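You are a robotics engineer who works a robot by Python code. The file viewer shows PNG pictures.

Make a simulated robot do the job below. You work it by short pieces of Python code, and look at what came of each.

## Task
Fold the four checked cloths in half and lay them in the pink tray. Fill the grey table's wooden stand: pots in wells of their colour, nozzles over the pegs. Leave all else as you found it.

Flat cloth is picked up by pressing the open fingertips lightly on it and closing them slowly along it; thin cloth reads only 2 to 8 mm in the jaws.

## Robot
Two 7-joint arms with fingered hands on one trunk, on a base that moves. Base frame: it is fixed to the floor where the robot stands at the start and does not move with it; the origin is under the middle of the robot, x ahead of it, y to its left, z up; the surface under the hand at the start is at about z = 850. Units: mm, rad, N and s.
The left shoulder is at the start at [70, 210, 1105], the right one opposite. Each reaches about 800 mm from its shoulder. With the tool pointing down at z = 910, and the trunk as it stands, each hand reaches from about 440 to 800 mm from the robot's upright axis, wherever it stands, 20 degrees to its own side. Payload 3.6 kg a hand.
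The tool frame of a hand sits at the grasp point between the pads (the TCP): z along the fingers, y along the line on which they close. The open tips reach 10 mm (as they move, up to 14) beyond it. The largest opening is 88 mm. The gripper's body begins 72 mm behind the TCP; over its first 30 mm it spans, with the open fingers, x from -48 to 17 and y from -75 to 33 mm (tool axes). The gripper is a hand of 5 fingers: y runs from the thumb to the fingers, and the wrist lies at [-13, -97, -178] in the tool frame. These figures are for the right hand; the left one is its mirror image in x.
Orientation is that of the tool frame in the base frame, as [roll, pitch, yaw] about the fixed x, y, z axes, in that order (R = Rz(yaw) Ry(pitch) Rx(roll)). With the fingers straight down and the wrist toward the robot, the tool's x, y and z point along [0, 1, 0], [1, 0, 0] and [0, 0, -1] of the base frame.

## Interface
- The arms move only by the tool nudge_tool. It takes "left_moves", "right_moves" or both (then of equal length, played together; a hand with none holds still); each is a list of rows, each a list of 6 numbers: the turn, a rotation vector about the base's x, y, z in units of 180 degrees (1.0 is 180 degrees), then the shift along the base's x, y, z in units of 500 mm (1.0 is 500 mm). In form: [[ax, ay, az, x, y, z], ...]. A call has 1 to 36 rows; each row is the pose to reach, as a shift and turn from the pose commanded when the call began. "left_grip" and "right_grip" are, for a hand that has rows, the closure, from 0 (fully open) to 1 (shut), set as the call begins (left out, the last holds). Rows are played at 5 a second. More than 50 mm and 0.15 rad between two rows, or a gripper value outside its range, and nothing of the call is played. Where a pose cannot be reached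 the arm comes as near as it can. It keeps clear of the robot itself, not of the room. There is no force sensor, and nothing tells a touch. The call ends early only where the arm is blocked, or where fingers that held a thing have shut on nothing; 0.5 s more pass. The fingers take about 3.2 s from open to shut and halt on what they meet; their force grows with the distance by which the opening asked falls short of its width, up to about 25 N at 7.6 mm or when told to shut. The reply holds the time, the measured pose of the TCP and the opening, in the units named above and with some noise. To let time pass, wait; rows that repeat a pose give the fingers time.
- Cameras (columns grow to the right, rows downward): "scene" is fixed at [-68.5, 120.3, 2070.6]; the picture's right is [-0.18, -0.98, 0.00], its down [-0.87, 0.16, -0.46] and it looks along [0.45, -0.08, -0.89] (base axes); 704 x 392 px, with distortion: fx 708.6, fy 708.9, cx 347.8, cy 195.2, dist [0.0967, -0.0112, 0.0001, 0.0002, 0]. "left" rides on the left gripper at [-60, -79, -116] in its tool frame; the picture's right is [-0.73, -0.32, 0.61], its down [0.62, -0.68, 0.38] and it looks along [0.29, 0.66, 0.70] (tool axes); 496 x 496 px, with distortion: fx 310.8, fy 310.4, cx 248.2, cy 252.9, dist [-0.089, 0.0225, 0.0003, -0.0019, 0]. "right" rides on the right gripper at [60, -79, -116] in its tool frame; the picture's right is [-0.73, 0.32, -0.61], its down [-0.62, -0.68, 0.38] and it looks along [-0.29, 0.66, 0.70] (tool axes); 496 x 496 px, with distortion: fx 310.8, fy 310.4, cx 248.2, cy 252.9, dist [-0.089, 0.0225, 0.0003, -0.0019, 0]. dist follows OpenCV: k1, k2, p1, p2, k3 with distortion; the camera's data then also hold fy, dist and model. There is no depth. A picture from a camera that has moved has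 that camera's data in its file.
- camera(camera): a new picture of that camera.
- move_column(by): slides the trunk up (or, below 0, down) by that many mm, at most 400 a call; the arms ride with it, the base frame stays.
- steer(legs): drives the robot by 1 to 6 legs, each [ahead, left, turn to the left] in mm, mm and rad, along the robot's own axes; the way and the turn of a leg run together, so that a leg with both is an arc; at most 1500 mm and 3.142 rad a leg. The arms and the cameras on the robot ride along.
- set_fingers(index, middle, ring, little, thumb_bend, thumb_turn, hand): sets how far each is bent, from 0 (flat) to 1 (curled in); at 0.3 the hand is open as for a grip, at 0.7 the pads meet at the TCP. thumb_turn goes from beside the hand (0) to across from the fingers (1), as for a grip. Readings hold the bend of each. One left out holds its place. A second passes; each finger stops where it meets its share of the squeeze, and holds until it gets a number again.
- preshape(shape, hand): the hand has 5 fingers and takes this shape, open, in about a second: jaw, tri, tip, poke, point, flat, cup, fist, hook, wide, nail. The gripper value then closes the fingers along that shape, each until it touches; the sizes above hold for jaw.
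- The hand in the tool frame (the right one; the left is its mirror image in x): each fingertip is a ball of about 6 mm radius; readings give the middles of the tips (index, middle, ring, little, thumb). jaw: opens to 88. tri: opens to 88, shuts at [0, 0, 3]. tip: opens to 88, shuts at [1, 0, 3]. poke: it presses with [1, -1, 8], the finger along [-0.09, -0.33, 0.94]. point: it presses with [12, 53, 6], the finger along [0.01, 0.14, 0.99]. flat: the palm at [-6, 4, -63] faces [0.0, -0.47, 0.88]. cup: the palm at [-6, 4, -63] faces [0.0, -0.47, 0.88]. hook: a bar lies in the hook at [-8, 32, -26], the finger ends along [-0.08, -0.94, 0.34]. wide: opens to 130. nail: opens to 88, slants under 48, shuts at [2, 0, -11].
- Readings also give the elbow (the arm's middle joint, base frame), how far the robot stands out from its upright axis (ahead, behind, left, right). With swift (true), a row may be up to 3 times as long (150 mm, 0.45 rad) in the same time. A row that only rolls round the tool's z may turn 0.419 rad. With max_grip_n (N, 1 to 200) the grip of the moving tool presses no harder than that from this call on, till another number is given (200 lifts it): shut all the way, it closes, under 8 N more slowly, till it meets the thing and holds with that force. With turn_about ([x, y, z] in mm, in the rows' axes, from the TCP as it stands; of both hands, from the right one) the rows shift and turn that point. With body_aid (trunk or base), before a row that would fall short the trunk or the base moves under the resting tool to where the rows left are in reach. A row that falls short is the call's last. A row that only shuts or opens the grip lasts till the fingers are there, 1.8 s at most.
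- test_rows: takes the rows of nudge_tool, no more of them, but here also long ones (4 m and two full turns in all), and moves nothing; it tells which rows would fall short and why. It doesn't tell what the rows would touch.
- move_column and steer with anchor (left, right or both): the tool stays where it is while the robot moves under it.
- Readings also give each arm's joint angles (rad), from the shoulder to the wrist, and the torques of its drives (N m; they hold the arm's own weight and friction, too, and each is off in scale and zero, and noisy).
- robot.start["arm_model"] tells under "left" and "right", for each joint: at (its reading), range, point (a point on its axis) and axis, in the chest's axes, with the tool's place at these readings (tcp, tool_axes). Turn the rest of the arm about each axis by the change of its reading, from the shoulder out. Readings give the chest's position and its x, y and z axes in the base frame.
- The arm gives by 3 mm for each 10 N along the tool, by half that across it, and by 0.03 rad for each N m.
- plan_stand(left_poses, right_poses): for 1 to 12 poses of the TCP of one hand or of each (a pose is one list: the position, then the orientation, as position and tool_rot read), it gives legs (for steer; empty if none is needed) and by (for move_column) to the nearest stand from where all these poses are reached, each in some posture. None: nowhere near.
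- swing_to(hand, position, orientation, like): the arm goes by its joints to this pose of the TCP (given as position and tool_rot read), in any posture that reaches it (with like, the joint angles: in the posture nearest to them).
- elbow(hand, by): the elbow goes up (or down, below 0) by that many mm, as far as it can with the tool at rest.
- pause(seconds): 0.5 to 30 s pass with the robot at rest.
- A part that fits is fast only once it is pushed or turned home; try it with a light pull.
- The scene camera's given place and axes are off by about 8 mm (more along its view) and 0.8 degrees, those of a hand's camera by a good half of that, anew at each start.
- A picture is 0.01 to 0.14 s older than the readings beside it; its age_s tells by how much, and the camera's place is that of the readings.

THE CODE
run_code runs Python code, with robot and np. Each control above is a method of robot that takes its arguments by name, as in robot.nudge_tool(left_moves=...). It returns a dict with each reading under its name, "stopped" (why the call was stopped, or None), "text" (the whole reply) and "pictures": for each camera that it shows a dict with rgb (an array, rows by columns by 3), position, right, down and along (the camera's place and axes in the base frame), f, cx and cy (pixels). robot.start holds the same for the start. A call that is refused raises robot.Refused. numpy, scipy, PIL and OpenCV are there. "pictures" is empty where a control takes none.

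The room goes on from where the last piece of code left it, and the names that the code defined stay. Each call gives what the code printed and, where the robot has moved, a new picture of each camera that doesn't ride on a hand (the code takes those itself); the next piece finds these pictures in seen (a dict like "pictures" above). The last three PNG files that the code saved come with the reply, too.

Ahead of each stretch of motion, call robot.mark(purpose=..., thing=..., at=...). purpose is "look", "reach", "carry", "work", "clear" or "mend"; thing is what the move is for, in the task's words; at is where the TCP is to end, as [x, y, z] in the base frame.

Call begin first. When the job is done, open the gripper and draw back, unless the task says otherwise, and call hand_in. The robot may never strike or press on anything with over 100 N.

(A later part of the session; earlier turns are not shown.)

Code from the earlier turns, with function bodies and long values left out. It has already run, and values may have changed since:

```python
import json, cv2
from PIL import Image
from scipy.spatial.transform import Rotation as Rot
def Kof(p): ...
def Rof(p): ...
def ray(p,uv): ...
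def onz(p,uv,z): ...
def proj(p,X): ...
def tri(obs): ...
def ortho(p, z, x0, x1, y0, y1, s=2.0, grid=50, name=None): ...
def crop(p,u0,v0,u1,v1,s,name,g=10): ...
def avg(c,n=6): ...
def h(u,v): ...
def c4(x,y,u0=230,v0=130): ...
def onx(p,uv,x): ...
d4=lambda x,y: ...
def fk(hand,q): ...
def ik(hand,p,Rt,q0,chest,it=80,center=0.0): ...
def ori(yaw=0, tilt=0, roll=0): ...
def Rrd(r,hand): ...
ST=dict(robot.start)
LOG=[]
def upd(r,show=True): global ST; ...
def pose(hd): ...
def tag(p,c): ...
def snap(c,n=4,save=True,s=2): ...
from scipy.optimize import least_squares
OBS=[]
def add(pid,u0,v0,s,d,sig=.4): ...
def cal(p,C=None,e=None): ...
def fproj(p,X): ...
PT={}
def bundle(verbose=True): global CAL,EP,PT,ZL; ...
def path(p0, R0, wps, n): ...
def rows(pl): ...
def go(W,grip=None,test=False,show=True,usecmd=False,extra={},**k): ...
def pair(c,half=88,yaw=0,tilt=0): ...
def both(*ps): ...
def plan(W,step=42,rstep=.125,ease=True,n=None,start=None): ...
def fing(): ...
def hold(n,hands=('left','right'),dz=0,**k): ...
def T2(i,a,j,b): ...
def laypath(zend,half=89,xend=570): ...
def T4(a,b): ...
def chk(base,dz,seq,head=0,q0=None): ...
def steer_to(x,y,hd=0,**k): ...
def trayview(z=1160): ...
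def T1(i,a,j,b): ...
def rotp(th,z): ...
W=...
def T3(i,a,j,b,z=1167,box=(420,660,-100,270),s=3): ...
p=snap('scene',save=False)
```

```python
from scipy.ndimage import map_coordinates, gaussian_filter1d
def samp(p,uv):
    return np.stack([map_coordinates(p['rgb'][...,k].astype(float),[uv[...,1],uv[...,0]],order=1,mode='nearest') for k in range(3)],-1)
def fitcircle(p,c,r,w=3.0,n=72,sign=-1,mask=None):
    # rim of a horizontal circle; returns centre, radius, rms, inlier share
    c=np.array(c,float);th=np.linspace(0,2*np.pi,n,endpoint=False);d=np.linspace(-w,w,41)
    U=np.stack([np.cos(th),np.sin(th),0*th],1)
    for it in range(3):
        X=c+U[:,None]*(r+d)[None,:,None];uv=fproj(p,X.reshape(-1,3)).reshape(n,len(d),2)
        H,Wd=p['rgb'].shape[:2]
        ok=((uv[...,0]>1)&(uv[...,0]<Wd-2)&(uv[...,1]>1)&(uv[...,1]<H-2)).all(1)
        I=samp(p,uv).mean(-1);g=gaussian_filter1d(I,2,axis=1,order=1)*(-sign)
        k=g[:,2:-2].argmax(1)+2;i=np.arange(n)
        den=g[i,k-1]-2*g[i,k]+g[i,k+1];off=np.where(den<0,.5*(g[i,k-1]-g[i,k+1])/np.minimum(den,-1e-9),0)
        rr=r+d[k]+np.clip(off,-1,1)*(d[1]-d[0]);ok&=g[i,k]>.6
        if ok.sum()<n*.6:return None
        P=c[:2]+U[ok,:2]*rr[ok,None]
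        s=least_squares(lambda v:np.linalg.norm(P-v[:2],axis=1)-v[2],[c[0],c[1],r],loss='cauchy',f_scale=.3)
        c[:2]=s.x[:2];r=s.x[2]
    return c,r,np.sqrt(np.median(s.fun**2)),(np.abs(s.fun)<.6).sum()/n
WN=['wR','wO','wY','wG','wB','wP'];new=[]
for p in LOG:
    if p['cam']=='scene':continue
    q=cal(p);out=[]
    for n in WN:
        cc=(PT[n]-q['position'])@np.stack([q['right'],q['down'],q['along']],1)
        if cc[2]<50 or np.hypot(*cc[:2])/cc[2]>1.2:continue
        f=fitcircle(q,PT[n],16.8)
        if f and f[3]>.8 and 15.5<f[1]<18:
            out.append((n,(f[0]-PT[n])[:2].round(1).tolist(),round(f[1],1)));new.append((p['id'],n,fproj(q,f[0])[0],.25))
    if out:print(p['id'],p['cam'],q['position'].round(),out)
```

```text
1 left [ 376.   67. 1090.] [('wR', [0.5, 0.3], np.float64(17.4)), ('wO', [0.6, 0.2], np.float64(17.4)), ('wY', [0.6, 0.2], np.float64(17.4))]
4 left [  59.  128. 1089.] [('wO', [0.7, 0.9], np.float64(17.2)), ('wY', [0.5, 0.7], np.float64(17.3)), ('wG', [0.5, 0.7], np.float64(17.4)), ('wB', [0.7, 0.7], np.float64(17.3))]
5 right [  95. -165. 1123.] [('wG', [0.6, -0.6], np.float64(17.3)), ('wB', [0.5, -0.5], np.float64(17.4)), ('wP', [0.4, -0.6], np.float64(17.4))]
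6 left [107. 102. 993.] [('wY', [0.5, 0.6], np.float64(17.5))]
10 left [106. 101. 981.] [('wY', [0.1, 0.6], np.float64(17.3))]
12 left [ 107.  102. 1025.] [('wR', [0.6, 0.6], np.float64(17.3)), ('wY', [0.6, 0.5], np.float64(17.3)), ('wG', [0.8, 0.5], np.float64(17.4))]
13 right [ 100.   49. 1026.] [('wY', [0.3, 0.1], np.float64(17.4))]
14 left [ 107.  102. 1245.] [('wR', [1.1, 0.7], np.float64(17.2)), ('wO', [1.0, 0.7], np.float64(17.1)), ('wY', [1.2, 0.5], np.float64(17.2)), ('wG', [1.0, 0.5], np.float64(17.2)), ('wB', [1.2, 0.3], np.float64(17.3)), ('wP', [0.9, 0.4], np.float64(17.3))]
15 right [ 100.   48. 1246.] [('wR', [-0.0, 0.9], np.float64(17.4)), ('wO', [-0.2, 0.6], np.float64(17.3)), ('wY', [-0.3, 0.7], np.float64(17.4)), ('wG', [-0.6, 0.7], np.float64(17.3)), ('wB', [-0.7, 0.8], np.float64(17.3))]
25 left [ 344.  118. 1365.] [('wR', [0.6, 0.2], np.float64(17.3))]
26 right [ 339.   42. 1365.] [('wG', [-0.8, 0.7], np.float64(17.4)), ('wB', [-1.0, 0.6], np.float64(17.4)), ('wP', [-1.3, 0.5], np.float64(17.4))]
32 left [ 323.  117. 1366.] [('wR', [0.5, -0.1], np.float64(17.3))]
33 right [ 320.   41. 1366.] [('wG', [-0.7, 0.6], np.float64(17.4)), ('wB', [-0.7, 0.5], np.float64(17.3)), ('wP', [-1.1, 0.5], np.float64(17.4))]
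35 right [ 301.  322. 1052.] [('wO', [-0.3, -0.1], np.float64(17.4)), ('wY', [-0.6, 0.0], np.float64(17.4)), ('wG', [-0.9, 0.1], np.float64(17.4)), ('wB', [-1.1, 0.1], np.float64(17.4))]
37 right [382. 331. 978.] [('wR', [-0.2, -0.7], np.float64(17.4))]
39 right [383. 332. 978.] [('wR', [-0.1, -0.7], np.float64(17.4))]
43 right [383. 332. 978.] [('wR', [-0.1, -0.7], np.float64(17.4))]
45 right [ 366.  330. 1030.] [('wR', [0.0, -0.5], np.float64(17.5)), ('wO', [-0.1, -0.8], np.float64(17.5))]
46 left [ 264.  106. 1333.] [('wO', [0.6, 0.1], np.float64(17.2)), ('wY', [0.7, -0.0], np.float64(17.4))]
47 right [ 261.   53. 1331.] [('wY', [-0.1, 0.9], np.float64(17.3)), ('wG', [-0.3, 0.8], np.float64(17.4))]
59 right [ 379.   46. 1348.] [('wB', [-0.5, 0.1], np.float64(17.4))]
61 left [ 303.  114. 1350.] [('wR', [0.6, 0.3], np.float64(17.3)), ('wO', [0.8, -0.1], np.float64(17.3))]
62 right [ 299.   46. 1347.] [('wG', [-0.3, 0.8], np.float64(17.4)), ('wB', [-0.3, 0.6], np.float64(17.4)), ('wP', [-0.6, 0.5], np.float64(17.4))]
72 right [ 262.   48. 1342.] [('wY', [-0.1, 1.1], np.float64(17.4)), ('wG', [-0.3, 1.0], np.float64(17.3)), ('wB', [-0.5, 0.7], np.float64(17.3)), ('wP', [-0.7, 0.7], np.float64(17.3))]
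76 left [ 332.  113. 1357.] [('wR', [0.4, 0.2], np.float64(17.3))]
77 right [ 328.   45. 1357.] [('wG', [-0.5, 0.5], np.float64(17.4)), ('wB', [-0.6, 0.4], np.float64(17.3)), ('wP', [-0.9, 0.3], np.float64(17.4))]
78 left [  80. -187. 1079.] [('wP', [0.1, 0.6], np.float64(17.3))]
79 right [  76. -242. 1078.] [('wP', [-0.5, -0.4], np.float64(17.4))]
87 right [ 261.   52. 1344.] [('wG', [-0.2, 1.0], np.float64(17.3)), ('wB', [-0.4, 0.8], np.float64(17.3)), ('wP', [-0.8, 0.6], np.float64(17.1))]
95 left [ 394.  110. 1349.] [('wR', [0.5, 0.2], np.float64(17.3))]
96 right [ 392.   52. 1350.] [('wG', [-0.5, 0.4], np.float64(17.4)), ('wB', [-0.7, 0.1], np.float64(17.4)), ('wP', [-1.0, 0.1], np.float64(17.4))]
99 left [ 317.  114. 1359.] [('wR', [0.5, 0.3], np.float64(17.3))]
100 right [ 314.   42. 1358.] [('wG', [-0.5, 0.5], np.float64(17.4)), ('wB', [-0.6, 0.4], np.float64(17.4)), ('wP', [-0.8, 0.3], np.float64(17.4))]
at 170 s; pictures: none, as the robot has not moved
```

```python
keep={1,4,5,6,12,13,14,15,25,26,35,45,46,47,61,62,72,78,79,95,96,99,100}
have={(o[0],o[1]) for o in new if o[0] in keep}
OBS[:]=[o for o in OBS if (o[0],o[1]) not in have and not(o[0] in(6,7) and o[1][0]=='w')]+[o for o in new if o[0] in keep]
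bundle()
def ring(c,r,n=60):
    th=np.linspace(0,2*np.pi,n);return np.array(c)+np.stack([r*np.cos(th),r*np.sin(th),0*th],1)
def overlay(p,rings,ctr,half=40,s=7,gam=1):
    q=cal(p,e=EP.get(p['id']));uv=fproj(q,np.array(ctr,float))[0];u0,v0=np.round(uv-half).astype(int)
    M=np.array([[s,0,(-u0+.5)*s-.5],[0,s,(-v0+.5)*s-.5]],float)
    im=cv2.warpAffine(p['rgb'],M,(2*half*s,2*half*s),flags=cv2.INTER_CUBIC)
    im=np.ascontiguousarray((255*(im/255.)**gam).astype('u1'))
    for X,col in rings:
        pts=(fproj(q,X)-[u0,v0]+.5)*s-.5
        for a in pts[::2]:cv2.circle(im,tuple(np.round(a).astype(int)),1,col,-1)
    cv2.putText(im,str(p['id']),(4,16),0,.6,(255,255,0),1)
    return im
CY=(0,255,255);MG=(255,0,255)
def potr(c,rl=15.5,rb=14):
    c=np.array([c[0],c[1],0.]);return [(ring(c+[0,0,ZL['p']],rl),CY),(ring(c+[0,0,ZL['p']-13],rl),CY),(ring(c+[0,0,850],rb),MG)]
Image.fromarray(np.vstack([np.hstack([overlay(LOG[1],potr(PT['pO']),PT['pO']-[0,0,25],45,7),overlay(LOG[2],potr(PT['pB']),PT['pB']-[0,0,25],45,7)]),
 np.hstack([overlay(LOG[66],potr(PT['pY']),PT['pY']-[0,0,25],30,10)[:630,:630] if 0 else cv2.resize(overlay(LOG[66],potr(PT['pY']),PT['pY']-[0,0,25],30,10),(630,630)),cv2.resize(overlay(LOG[9],potr(PT['pR']),PT['pR']-[0,0,25],30,10),(630,630))])])).save('o.png')
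ims=[overlay(LOG[i],[],c,hf,s) for i,c,hf,s in [(1,[372,127,865],30,10),(8,[372,67,865],30,10),(9,[372,7,865],30,10),(80,[397,-186,872],30,10)]]
Image.fromarray(np.vstack([np.hstack(ims[:2]),np.hstack(ims[2:])])).save('c.png')
ims=[overlay(LOG[i],[],c,hf,s,.7) for i,c,hf,s in [(4,[600,226,1090],60,5),(37,[600,226,1060],60,5),(12,[600,226,1060],60,5),(14,[600,226,1060],60,5)]]
Image.fromarray(np.vstack([np.hstack(ims[:2]),np.hstack(ims[2:])])).save('d.png')
```

```text
rms 0.3847301629645283 {'c': np.float64(850.506203701444), 'w': np.float64(874.8204227137276), 'p': np.float64(900.6299391467611), 'n': np.float64(895.0937907101579)}
scene [  2.79  -1.25  -6.57  -3.16 -10.31  12.54] sd [4.86 5.54 1.71 4.26 3.7  1.37]
left [ 1.7  -6.05 -4.46  5.99 10.66  2.37] sd [0.48 0.48 0.98 1.48 1.69 1.05]
right [ 2.39  1.82 -3.31 -5.54 -0.67  1.4 ] sd [0.49 0.49 0.97 1.44 1.49 0.94]
  tip 1 0 [-0.67  0.2 ]
  tip 1 1 [ 0.17 -1.66]
  tip 1 2 [0.15 1.52]
  tip 2 0 [ 0.34 -0.09]
  tip 2 1 [-0.29  0.2 ]
  tip 6 0 [-0.56 -1.81]
  tip 6 1 [-0.13  0.1 ]
  tip 6 2 [0.67 1.35]
  tip 7 0 [0.03 0.5 ]
  tip 7 1 [ 0.5  -0.06]
cb22 [189.42  69.65 850.58] [0.87 0.47 1.07]
cg22 [ 189.48 -214.53  850.48] [0.97 0.75 1.16]
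n1 [517.42  39.08 895.13] [1.04 0.54 1.01]
n2 [ 396.88 -185.62  895.05] [1.17 0.65 1.03]
n3 [ 489.3  -286.13  895.12] [1.03 0.67 1.02]
n4 [ 410.21 -279.17  895.08] [0.94 0.67 1.04]
pB [ 550.51 -148.38  900.7 ] [1.06 0.63 0.92]
pG [ 564.79 -278.58  900.59] [1.12 0.7  0.94]
pO [534.   100.17 900.65] [1.01 0.55 0.92]
pP [ 479.86 -167.76  900.59] [1.17 0.66 0.93]
pR [563.16 -63.14 900.67] [1.22 0.7  0.91]
pY [539.82 190.12 900.58] [1.07 0.66 0.92]
sFL [458.53 187.3  874.87] [0.88 0.58 0.82]
sFR [ 458.62 -112.48  874.89] [1.09 0.64 0.83]
wB [431.1  -34.7  874.76] [0.85 0.46 0.8 ]
wG [431.11  13.33 874.73] [0.83 0.45 0.79]
wO [430.87 109.31 874.87] [0.8  0.44 0.77]
wP [431.07 -82.72 874.78] [0.86 0.48 0.8 ]
wR [430.82 157.26 874.88] [0.8  0.44 0.77]
wY [430.97  61.34 874.78] [0.81 0.44 0.78]
at 170 s; pictures: o.png, c.png, d.png
```

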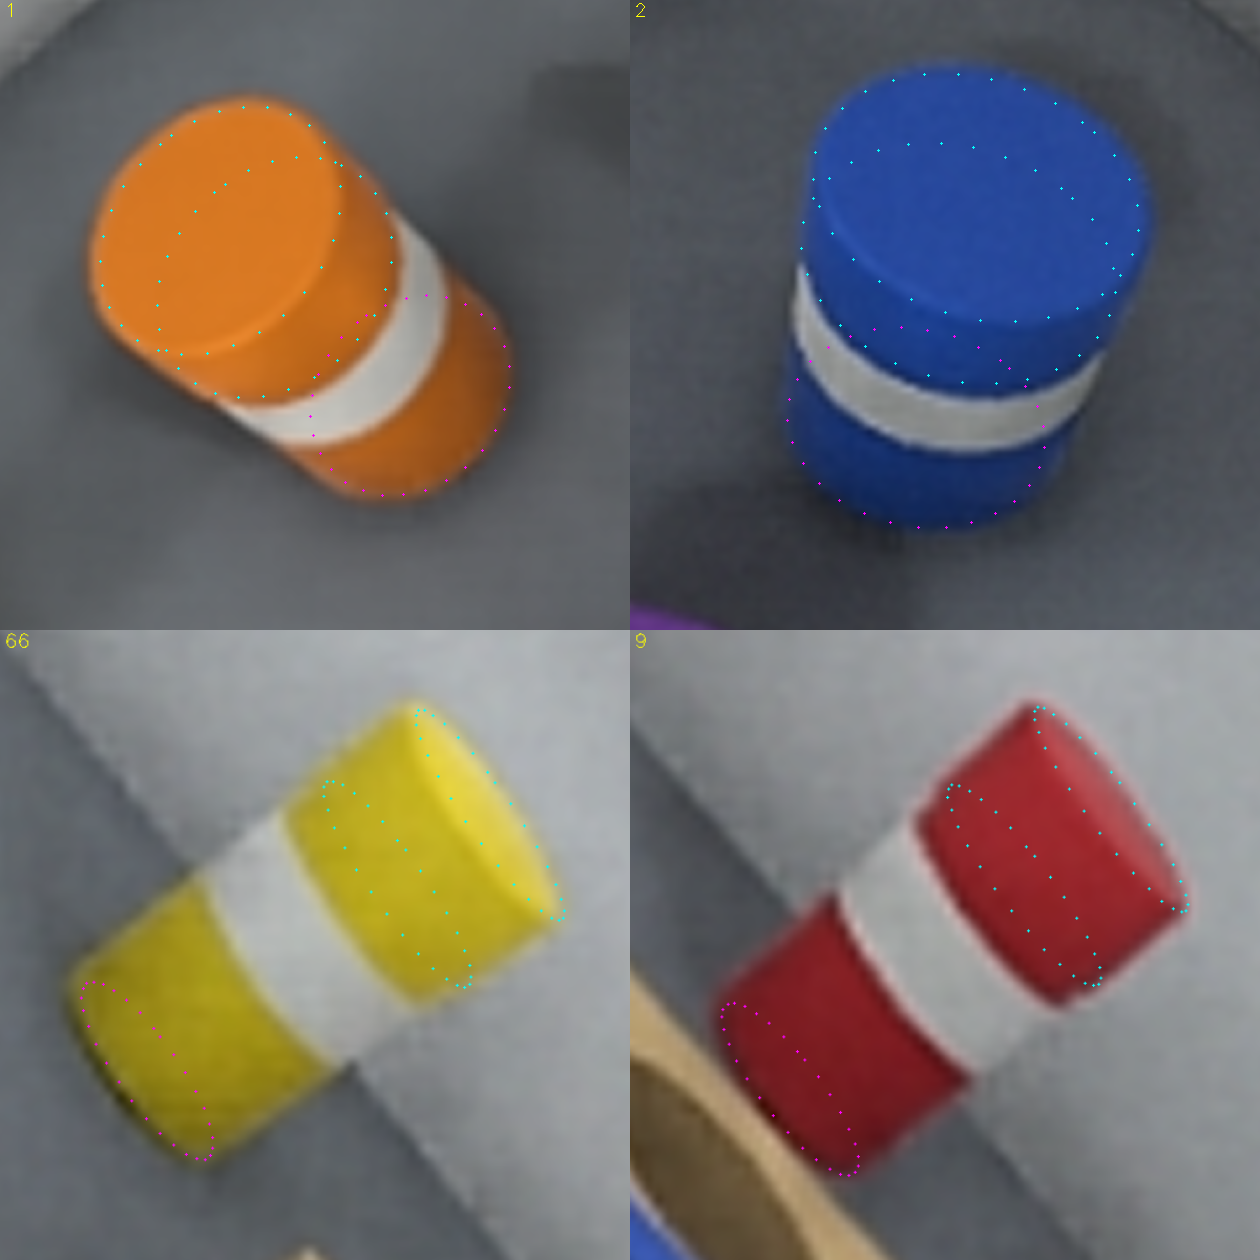

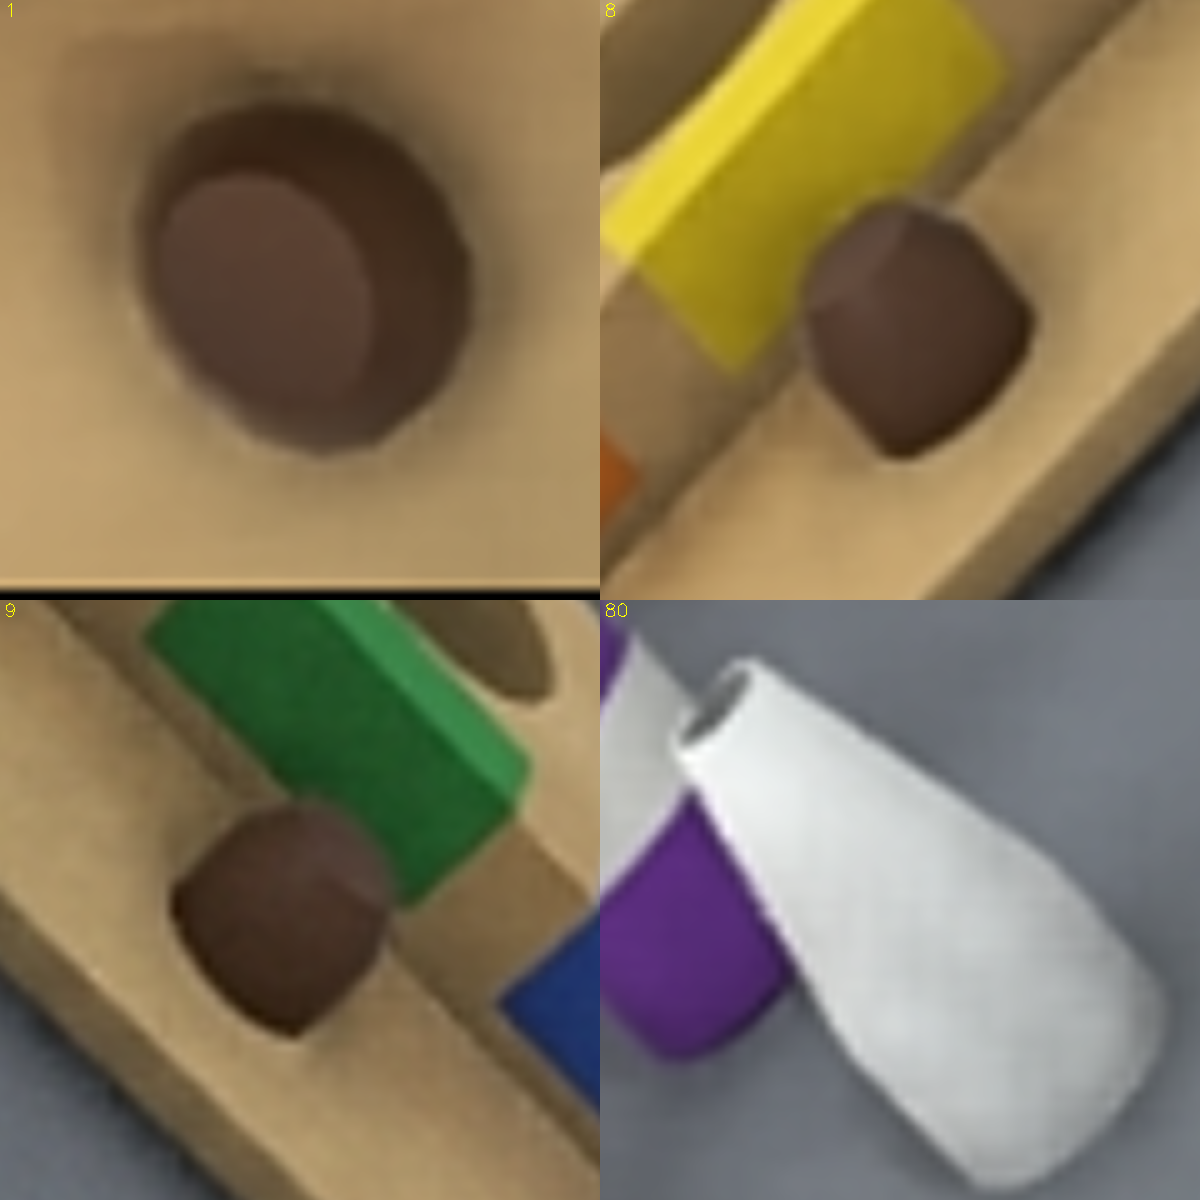

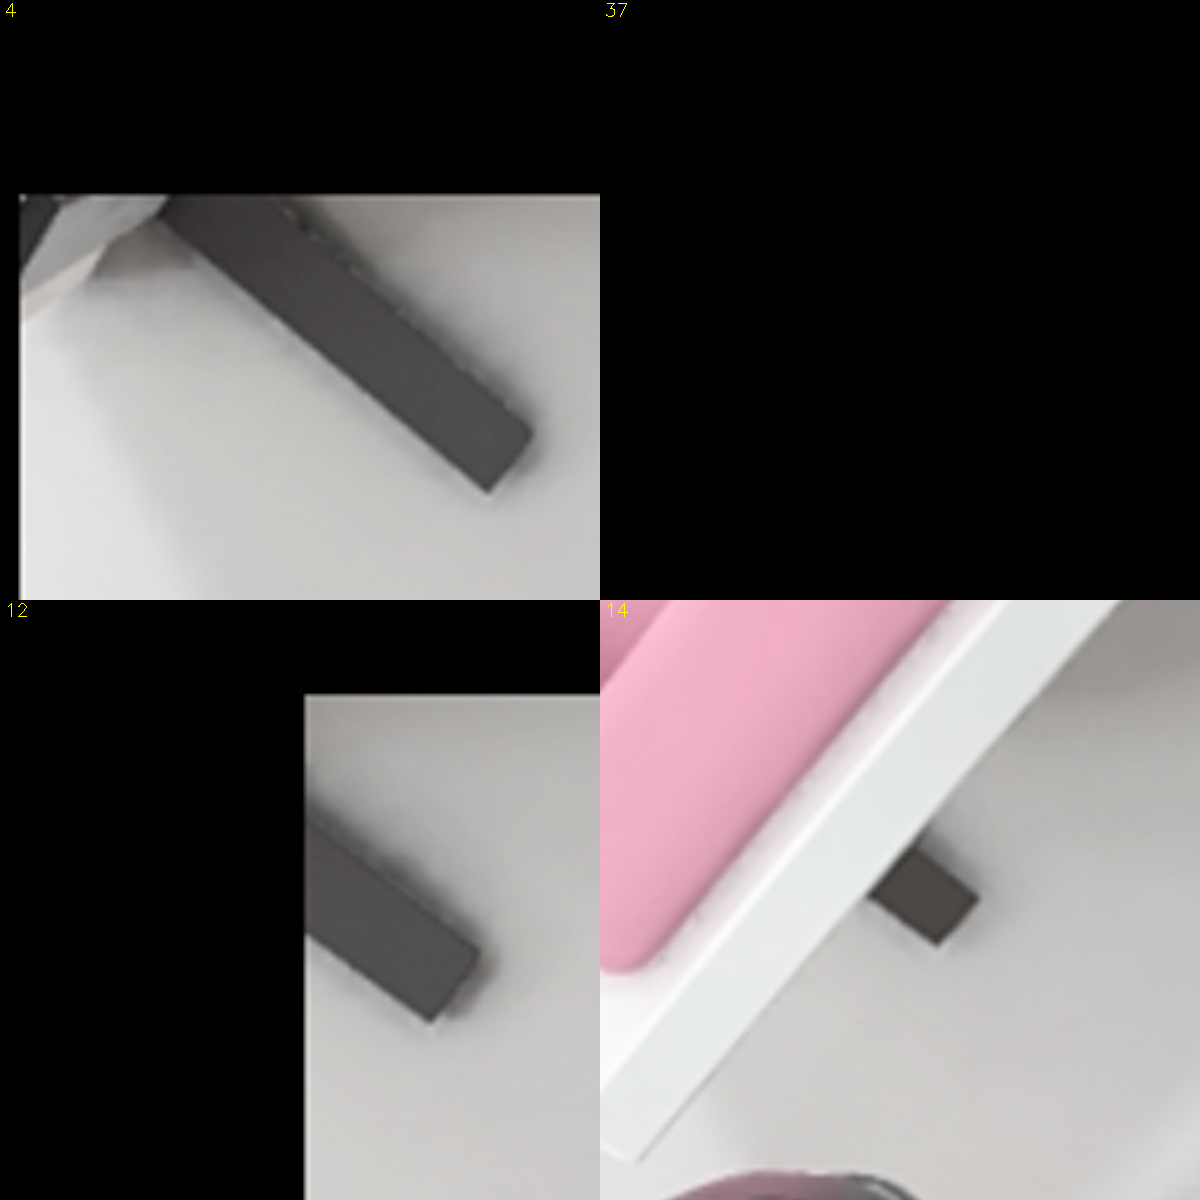

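```python
def toolpt(i,uv,x):
    p=LOG[i];o,d=ray(cal(p),uv);o=p['tR'].T@(o-p['tp']);d=p['tR'].T@d
    return o+d*(x-o[0])/d[0]
print('open9  DIP',toolpt(29,h(490,518),12),'PIP',toolpt(29,h(543,463),13))
print('open34 DIP',toolpt(37,h(503,490),12),'PIP',toolpt(37,h(553,438),13))
print('open88 PIP',toolpt(2,h(568,422),13))
print('thumb IP',toolpt(37,h(441,693),8),toolpt(29,h(462,643),8))
# pegs: silhouette fit by overlay
def ovp(i,ctr,px,half=30,s=10):
    q=cal(LOG[i],e=EP.get(i));uv=fproj(q,np.array(ctr,float))[0];u0,v0=np.round(uv-half).astype(int)
    return (cal(LOG[i],e=EP.get(i)),(u0+px[0]/s-.5,v0+px[1]/s-.5))
a=ovp(1,[372,127,865],(267,288));print('peg1 top at z',[onz(a[0],a[1],z) for z in(868,871,874)])
a=ovp(1,[372,127,865],(305,277));print('peg1 base',[onz(a[0],a[1],z) for z in(855,857)])
a=ovp(8,[372,67,865],(858-600,252));print('peg2 top',[onz(a[0],a[1],z) for z in(868,871,874)])
a=ovp(9,[372,7,865],(345,852-600));print('peg3 top',[onz(a[0],a[1],z) for z in(868,871,874)])
print('plate corners',tri([(cal(LOG[3]),c4(187,720)),(cal(LOG[4]),c4(315,772,170,0))]),tri([(cal(LOG[3]),c4(841,601)),(cal(LOG[5]),c4(568,626,0,0))]))
print('block front',onz(cal(LOG[1]),c4(440,1099,190,190),874.8))
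PEG=[np.array([372.6,37.3+90-60*k,0]) for k in range(4)]
def pegr(c): return [(ring(c+[0,0,856.8],9.2),MG),(ring(c+[0,0,870.8],6),CY)]
def nozr(c,z0=850): 
    c=np.array([c[0],c[1],0.]);return [(ring(c+[0,0,z0],13),MG),(ring(c+[0,0,z0+16],12),CY),(ring(c+[0,0,z0+45],5),CY)]
ims=[overlay(LOG[i],pegr(PEG[k]),PEG[k]+[0,0,865],25,9) for i,k in [(1,0),(8,1),(9,2),(9,3),(13,0),(12,3)]]
Image.fromarray(np.vstack([np.hstack(ims[:3]),np.hstack(ims[3:])])).save('c.png')
ims=[overlay(LOG[i],nozr(PT[k]),PT[k]-[0,0,23],35,9) for i,k in [(80,'n2'),(1,'n1'),(2,'n4'),(84,'n2')]]
Image.fromarray(np.vstack([np.hstack(ims[:2]),np.hstack(ims[2:])])).save('d.png')
ims=[overlay(LOG[i],[(ring([*PT[k][:2],874.8],17.4),CY),(ring([*PT[k][:2],z],17.4),MG)],PT[k],45,7) for i,k,z in [(1,'wR',857),(14,'wG',857)]]
Image.fromarray(np.hstack(ims)).save('o.png')
```

```text
open9  DIP [12.   15.97 -9.94] PIP [ 13.    24.58 -27.33]
open34 DIP [12.   26.48 -9.9 ] PIP [ 13.    34.55 -27.05]
open88 PIP [ 13.    38.23 -30.87]
thumb IP [  8.   -31.93 -15.96] [  8.   -20.27 -15.52]
peg1 top at z [array([373.84, 127.73, 868.  ]), array([373.87, 126.91, 871.  ]), array([373.89, 126.09, 874.  ])]
peg1 base [array([373.37, 128.81, 855.  ]), array([373.39, 128.29, 857.  ])]
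peg2 top [array([379.92,  66.03, 868.  ]), array([372.59,  66.97, 871.  ]), array([365.26,  67.92, 874.  ])]
peg3 top [array([380.33,   6.7 , 868.  ]), array([372.71,   7.84, 871.  ]), array([365.08,   8.99, 874.  ])]
plate corners (array([351.74, 186.92, 856.08]), [0.6, 0.6]) (array([ 350.64, -112.17,  856.06]), [0.6, 0.6])
block front [398.99 186.58 874.8 ]
at 170 s; pictures: c.png, d.png, o.png
```

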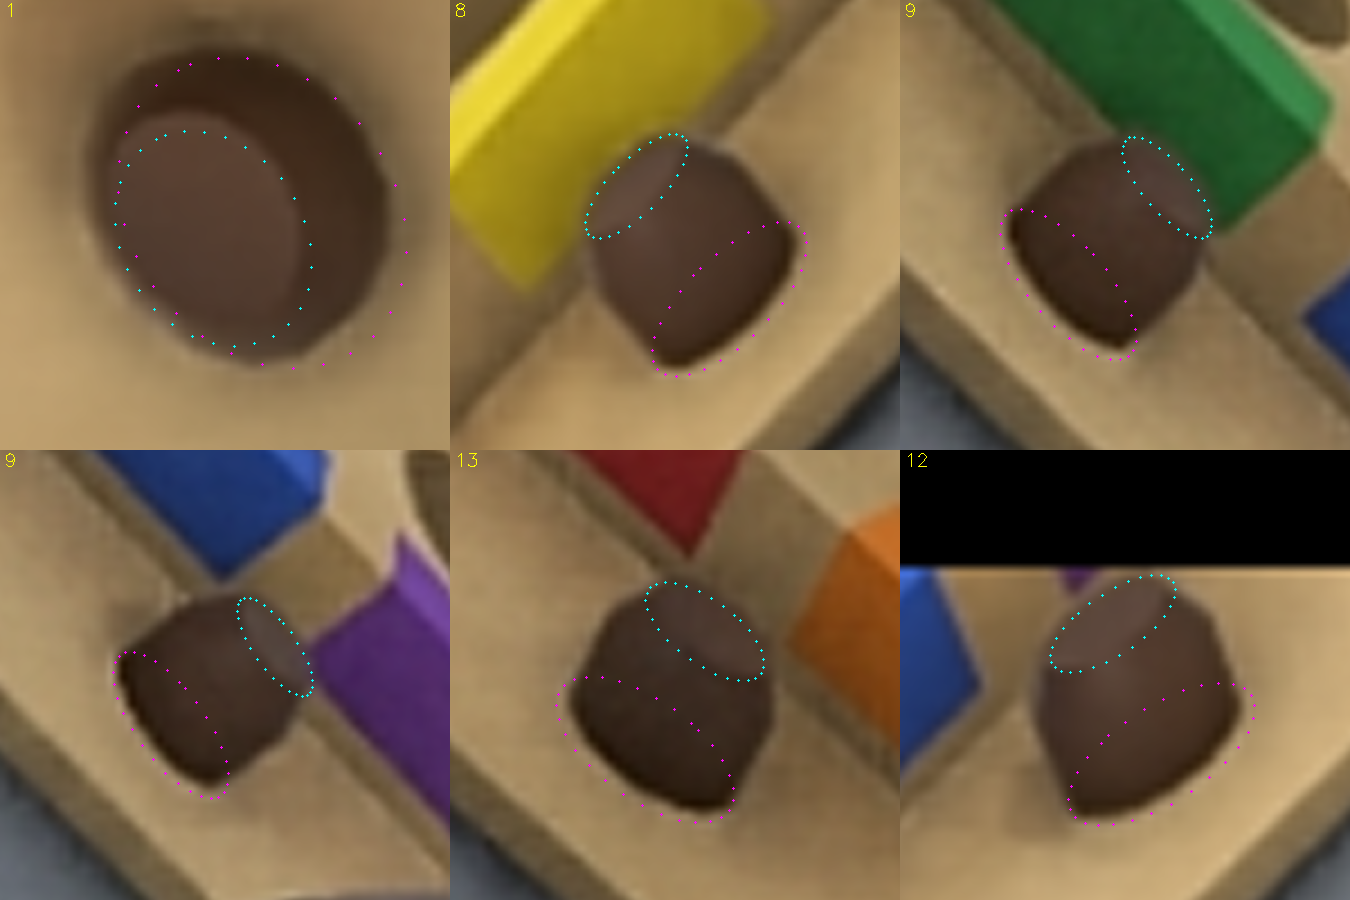

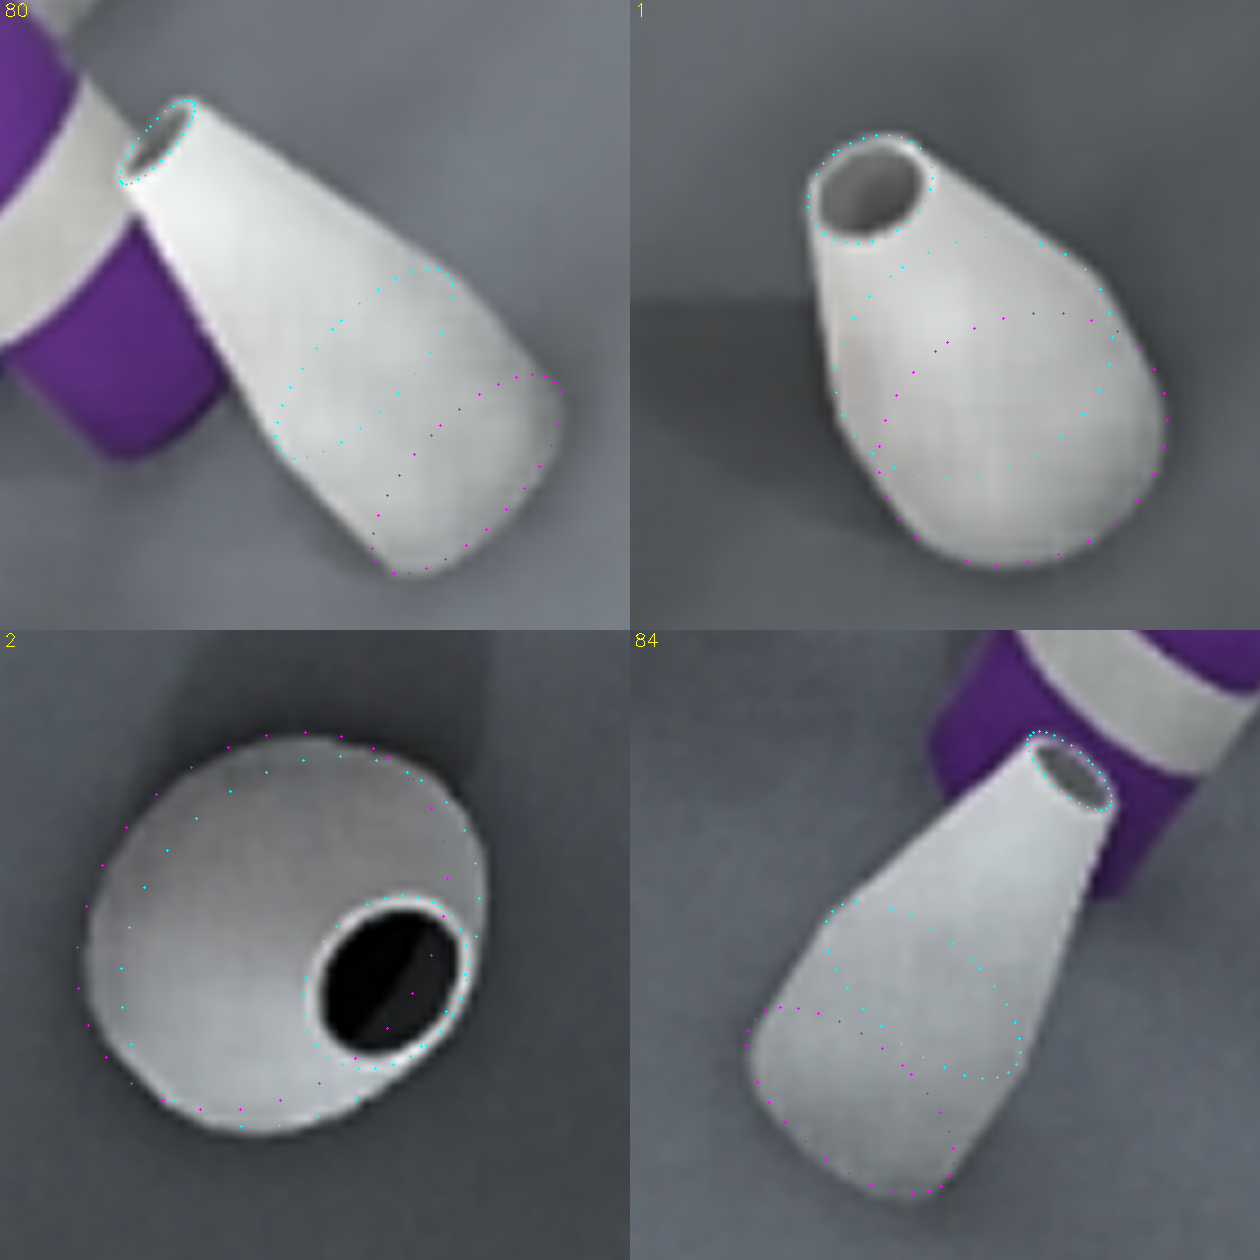

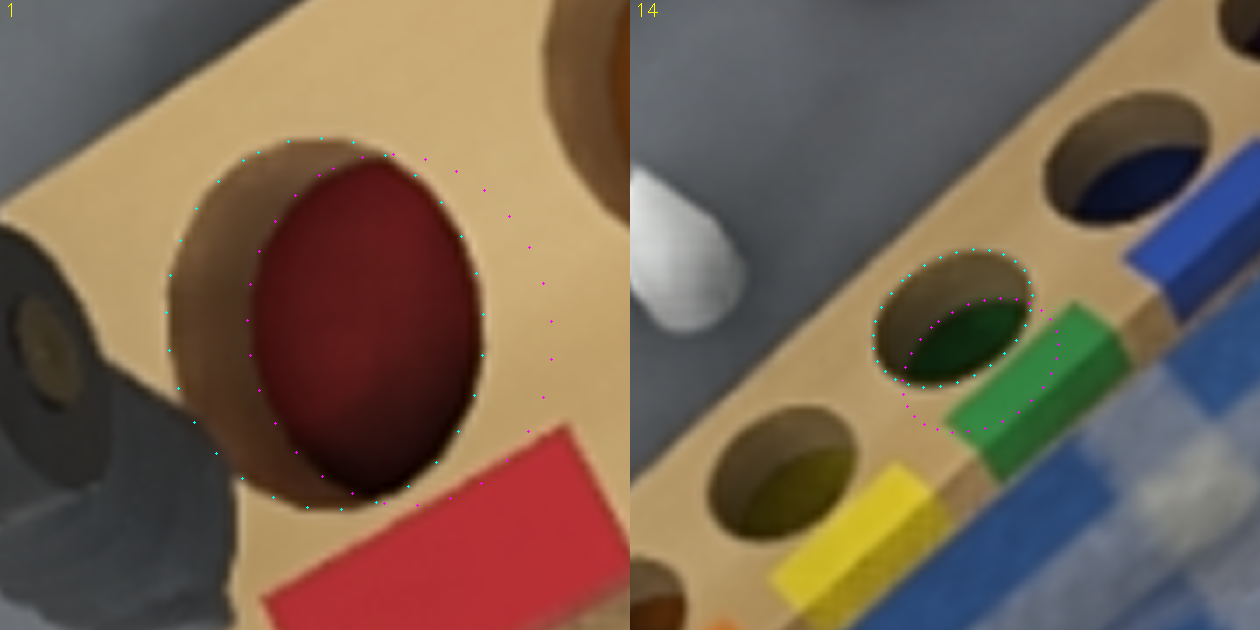

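```python
robot.mark(purpose='reach',thing='yellow pot',at=[540,190,889])
W={'left':[([362,215,1215],ori(0,9)),([345,270,1125],ori(0,2))],'right':[([362,-50,1215],ori(0,9)),([345,-140,1125],ori(0,2))]}
go(W,test=True)
r=go(W)
if not r['stopped']:
    r=upd(robot.move_column(by=-170))
    r=steer_to(-95,15)
    r=upd(robot.preshape(shape='tri',hand='left'),False)
    fing()
    for c in('left','right'): snap(c)
```

```text
7 rows: every row is in reach
left fingertips at the last pose, as now bent (base frame): [[356.0, 265.0, 1122.0], [356.0, 279.0, 1122.0], [357.0, 293.0, 1125.0], [358.0, 306.0, 1135.0], [333.0, 270.0, 1122.0]]
right fingertips at the last pose, as now bent (base frame): [[356.0, -135.0, 1122.0], [356.0, -149.0, 1122.0], [356.0, -163.0, 1125.0], [358.0, -175.0, 1136.0], [333.0, -140.0, 1122.0]]
stopped: None | t 172.7 | base [-136.2, 87.2, 0.002] chest [-133.1, 88.3, 1255.0]
  left [345.5, 269.7, 1124.8] [3.107, -0.004, 1.566] w 11.3 elb [102.0, 533.0, 1366.0] q [2.234, 0.942, -2.164, 2.257, 1.147, -1.119, 1.41]
  right [344.4, -140.3, 1125.1] [3.105, 0.002, 1.578] w 11.5 elb [66.0, -387.0, 1340.0] q [2.241, 1.115, -2.169, 2.255, -1.99, 1.112, -1.909]
stopped: None | t 175.3 | base [-136.2, 87.2, 0.002] chest [-133.6, 88.5, 1083.6]
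  left [345.4, 269.9, 956.3] [3.107, -0.004, 1.566] w 11.3 elb [101.0, 532.0, 1196.0] q [2.246, 0.941, -2.168, 2.253, 1.157, -1.117, 1.405]
  right [344.2, -139.7, 956.0] [3.108, 0.002, 1.578] w 11.5 elb [67.0, -386.0, 1170.0] q [2.248, 1.11, -2.168, 2.251, -1.977, 1.114, -1.913]
stopped: None | t 177.1 | base [-97.8, 18.4, -0.0] chest [-93.9, 17.5, 1083.8]
  left [384.8, 198.7, 955.3] [3.107, -0.002, 1.566] w 11.3 elb [141.0, 461.0, 1196.0] q [2.243, 0.941, -2.169, 2.255, 1.154, -1.117, 1.41]
  right [383.8, -211.1, 955.5] [3.108, 0.002, 1.578] w 11.5 elb [107.0, -458.0, 1169.0] q [2.246, 1.112, -2.169, 2.251, -1.981, 1.112, -1.913]
left tips [[-6.6, 48.6, 2.0], [7.4, 49.5, 3.3], [22.0, -7.4, -41.6], [29.8, -9.4, -47.1], [0.3, -48.8, 1.3]] bend [0.3, 0.31, 0.92, 0.92, 0.36, 0.98] tq [9.28, -3.03, 5.49, -1.36, -0.45, 0.16, -0.06]
    world z [ 954.66  953.44  996.41 1001.87  952.01]
right tips [[4.8, 10.9, 2.3], [-9.3, 10.2, 3.4], [-23.0, 10.1, -0.1], [-35.3, 12.9, -10.3], [0.5, -12.1, 1.9]] bend [0.66, 0.66, 0.66, 0.65, 0.65, 1.0] tq [10.31, -3.37, 5.5, -1.41, -0.31, -0.15, 0.02]
    world z [952.96 951.86 955.39 965.7  952.59]
pic left 102 [ 303.1  137.7 1067.4]
pic right 103 [ 301.2 -152.8 1068.3]
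at 178 s; pictures: scene, left.png, right.png
```

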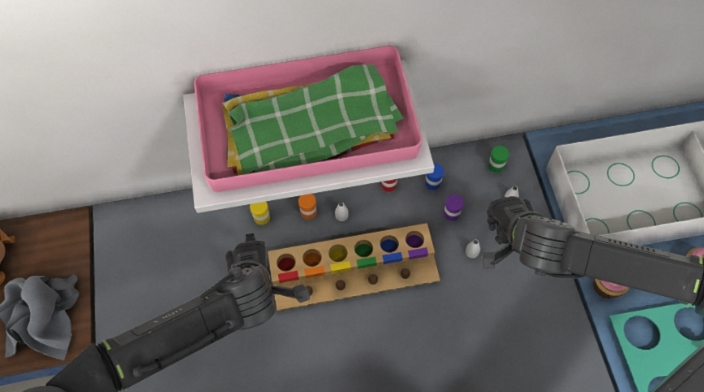

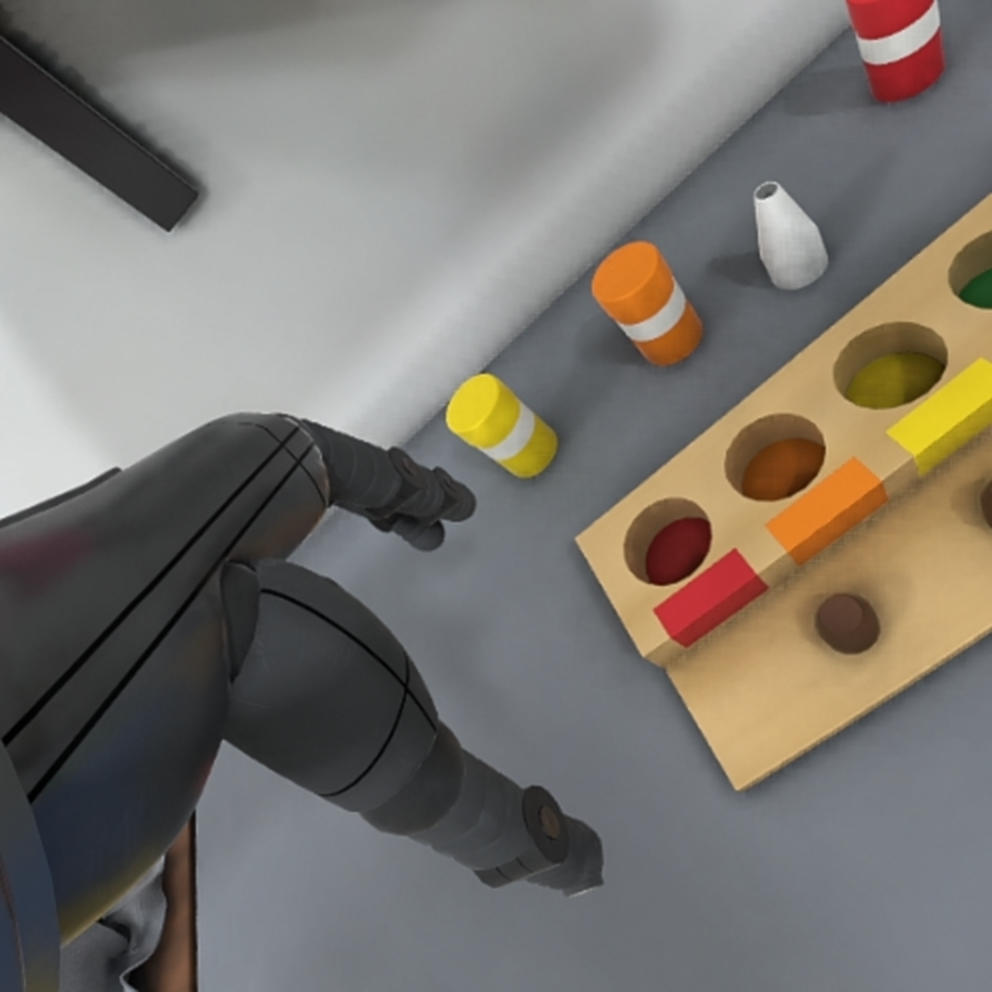

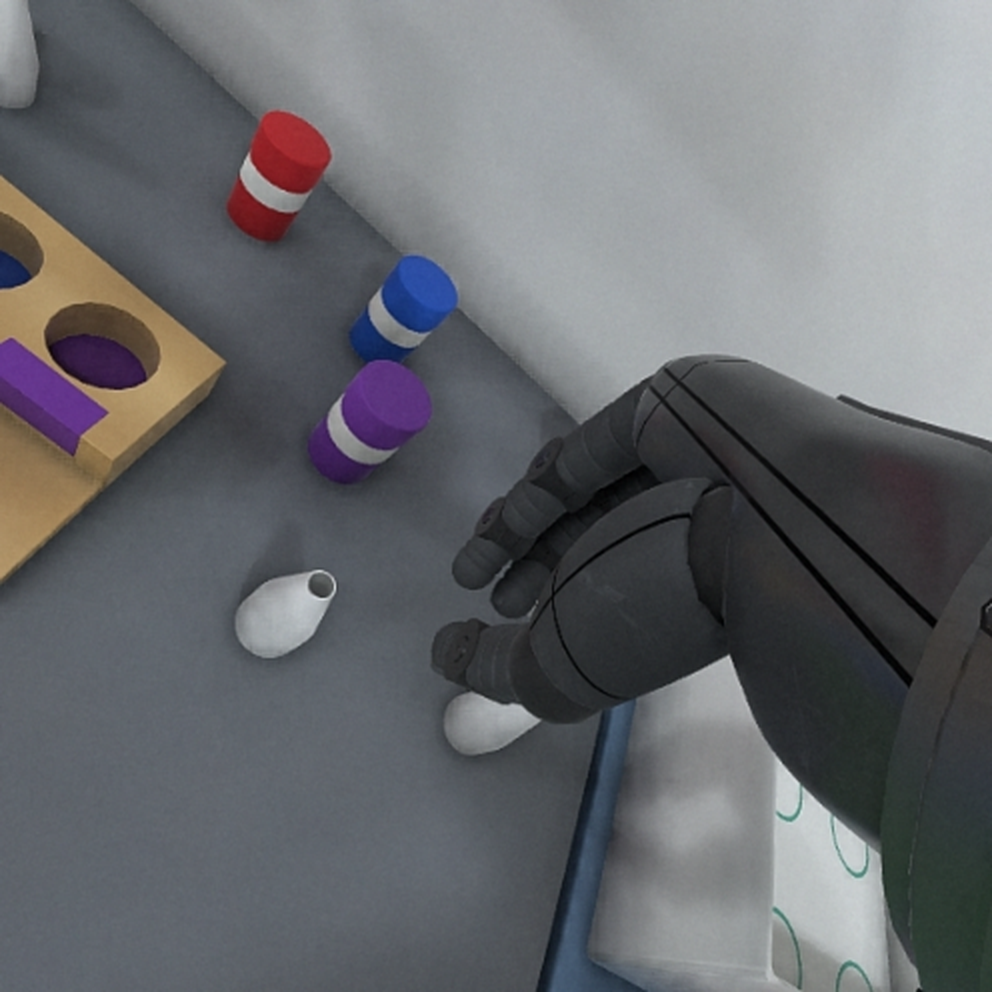

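```python
p=snap('scene',n=8,save=False);ortho(cal(p),1163,420,660,-100,270,3.5,name='o.png',grid=25)
def armpts(hd,q=None):
    q=q or ST[hd+'_joint angles'];x,Rr,pts,ax=fk(hd,q);C=np.array(ST['chest axes']).T
    return pts@C.T+ST['chest position']
print(armpts('left').round())
for hd,P in [('left',PT['pY']),('left',PT['pO']),('left',PT['pR']),('right',PT['pR']),('right',PT['pG']),('right',PT['pB'])]:
    q,e,er,pts=ik(hd,[P[0],P[1],890],ori(0,2),ST[hd+'_joint angles'],np.array(ST['chest position']))
    print(hd,P.round(),e,q,'elb',pts[3].round(),'j5',pts[4].round(),'wr',pts[5].round())
crop(LOG[51],130,40,330,240,5,'c.png',0)
```

```text
pic scene 104 [ -68.5  120.3 2070.6]
[[ -26.  160. 1084.]
 [ -26.  228. 1084.]
 [  17.  302. 1118.]
 [ 141.  461. 1196.]
 [ 204.  388. 1180.]
 [ 280.  212. 1130.]
 [ 314.  212. 1088.]]
left [540. 190. 901.] 0.0003922811655954625 [ 1.93  0.61 -2.18  1.57  1.21 -0.81  1.2 ] elb [ 228.  383. 1163.] j5 [ 310.  336. 1137.] wr [ 437.  203. 1064.]
left [534. 100. 901.] 0.0006177021158457011 [ 1.91  0.4  -2.14  1.53  1.2  -0.9   1.36] elb [ 255.  323. 1167.] j5 [ 328.  264. 1140.] wr [ 431.  113. 1064.]
left [563. -63. 901.] 0.0025383070633027637 [ 1.75 -0.12 -2.02  0.93  1.35 -0.99  1.23] elb [ 273.  166. 1126.] j5 [ 349.  105. 1114.] wr [ 460.  -51. 1064.]
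right [563. -63. 901.] 0.0002940452079442732 [ 1.85  0.34 -2.1   1.37 -1.88  0.87 -1.9 ] elb [ 263. -273. 1154.] j5 [ 342. -220. 1132.] wr [ 460.  -76. 1064.]
right [ 565. -279.  901.] 0.005453879205355289 [ 1.91  0.79 -2.2   1.38 -1.72  0.68 -2.39] elb [ 200. -393. 1146.] j5 [ 294. -376. 1126.] wr [ 462. -291. 1064.]
right [ 551. -148.  901.] 0.0007467689053837178 [ 1.91  0.57 -2.17  1.51 -1.91  0.81 -1.97] elb [ 235. -338. 1160.] j5 [ 318. -293. 1136.] wr [ 447. -161. 1064.]
at 178 s; pictures: o.png, c.png
```

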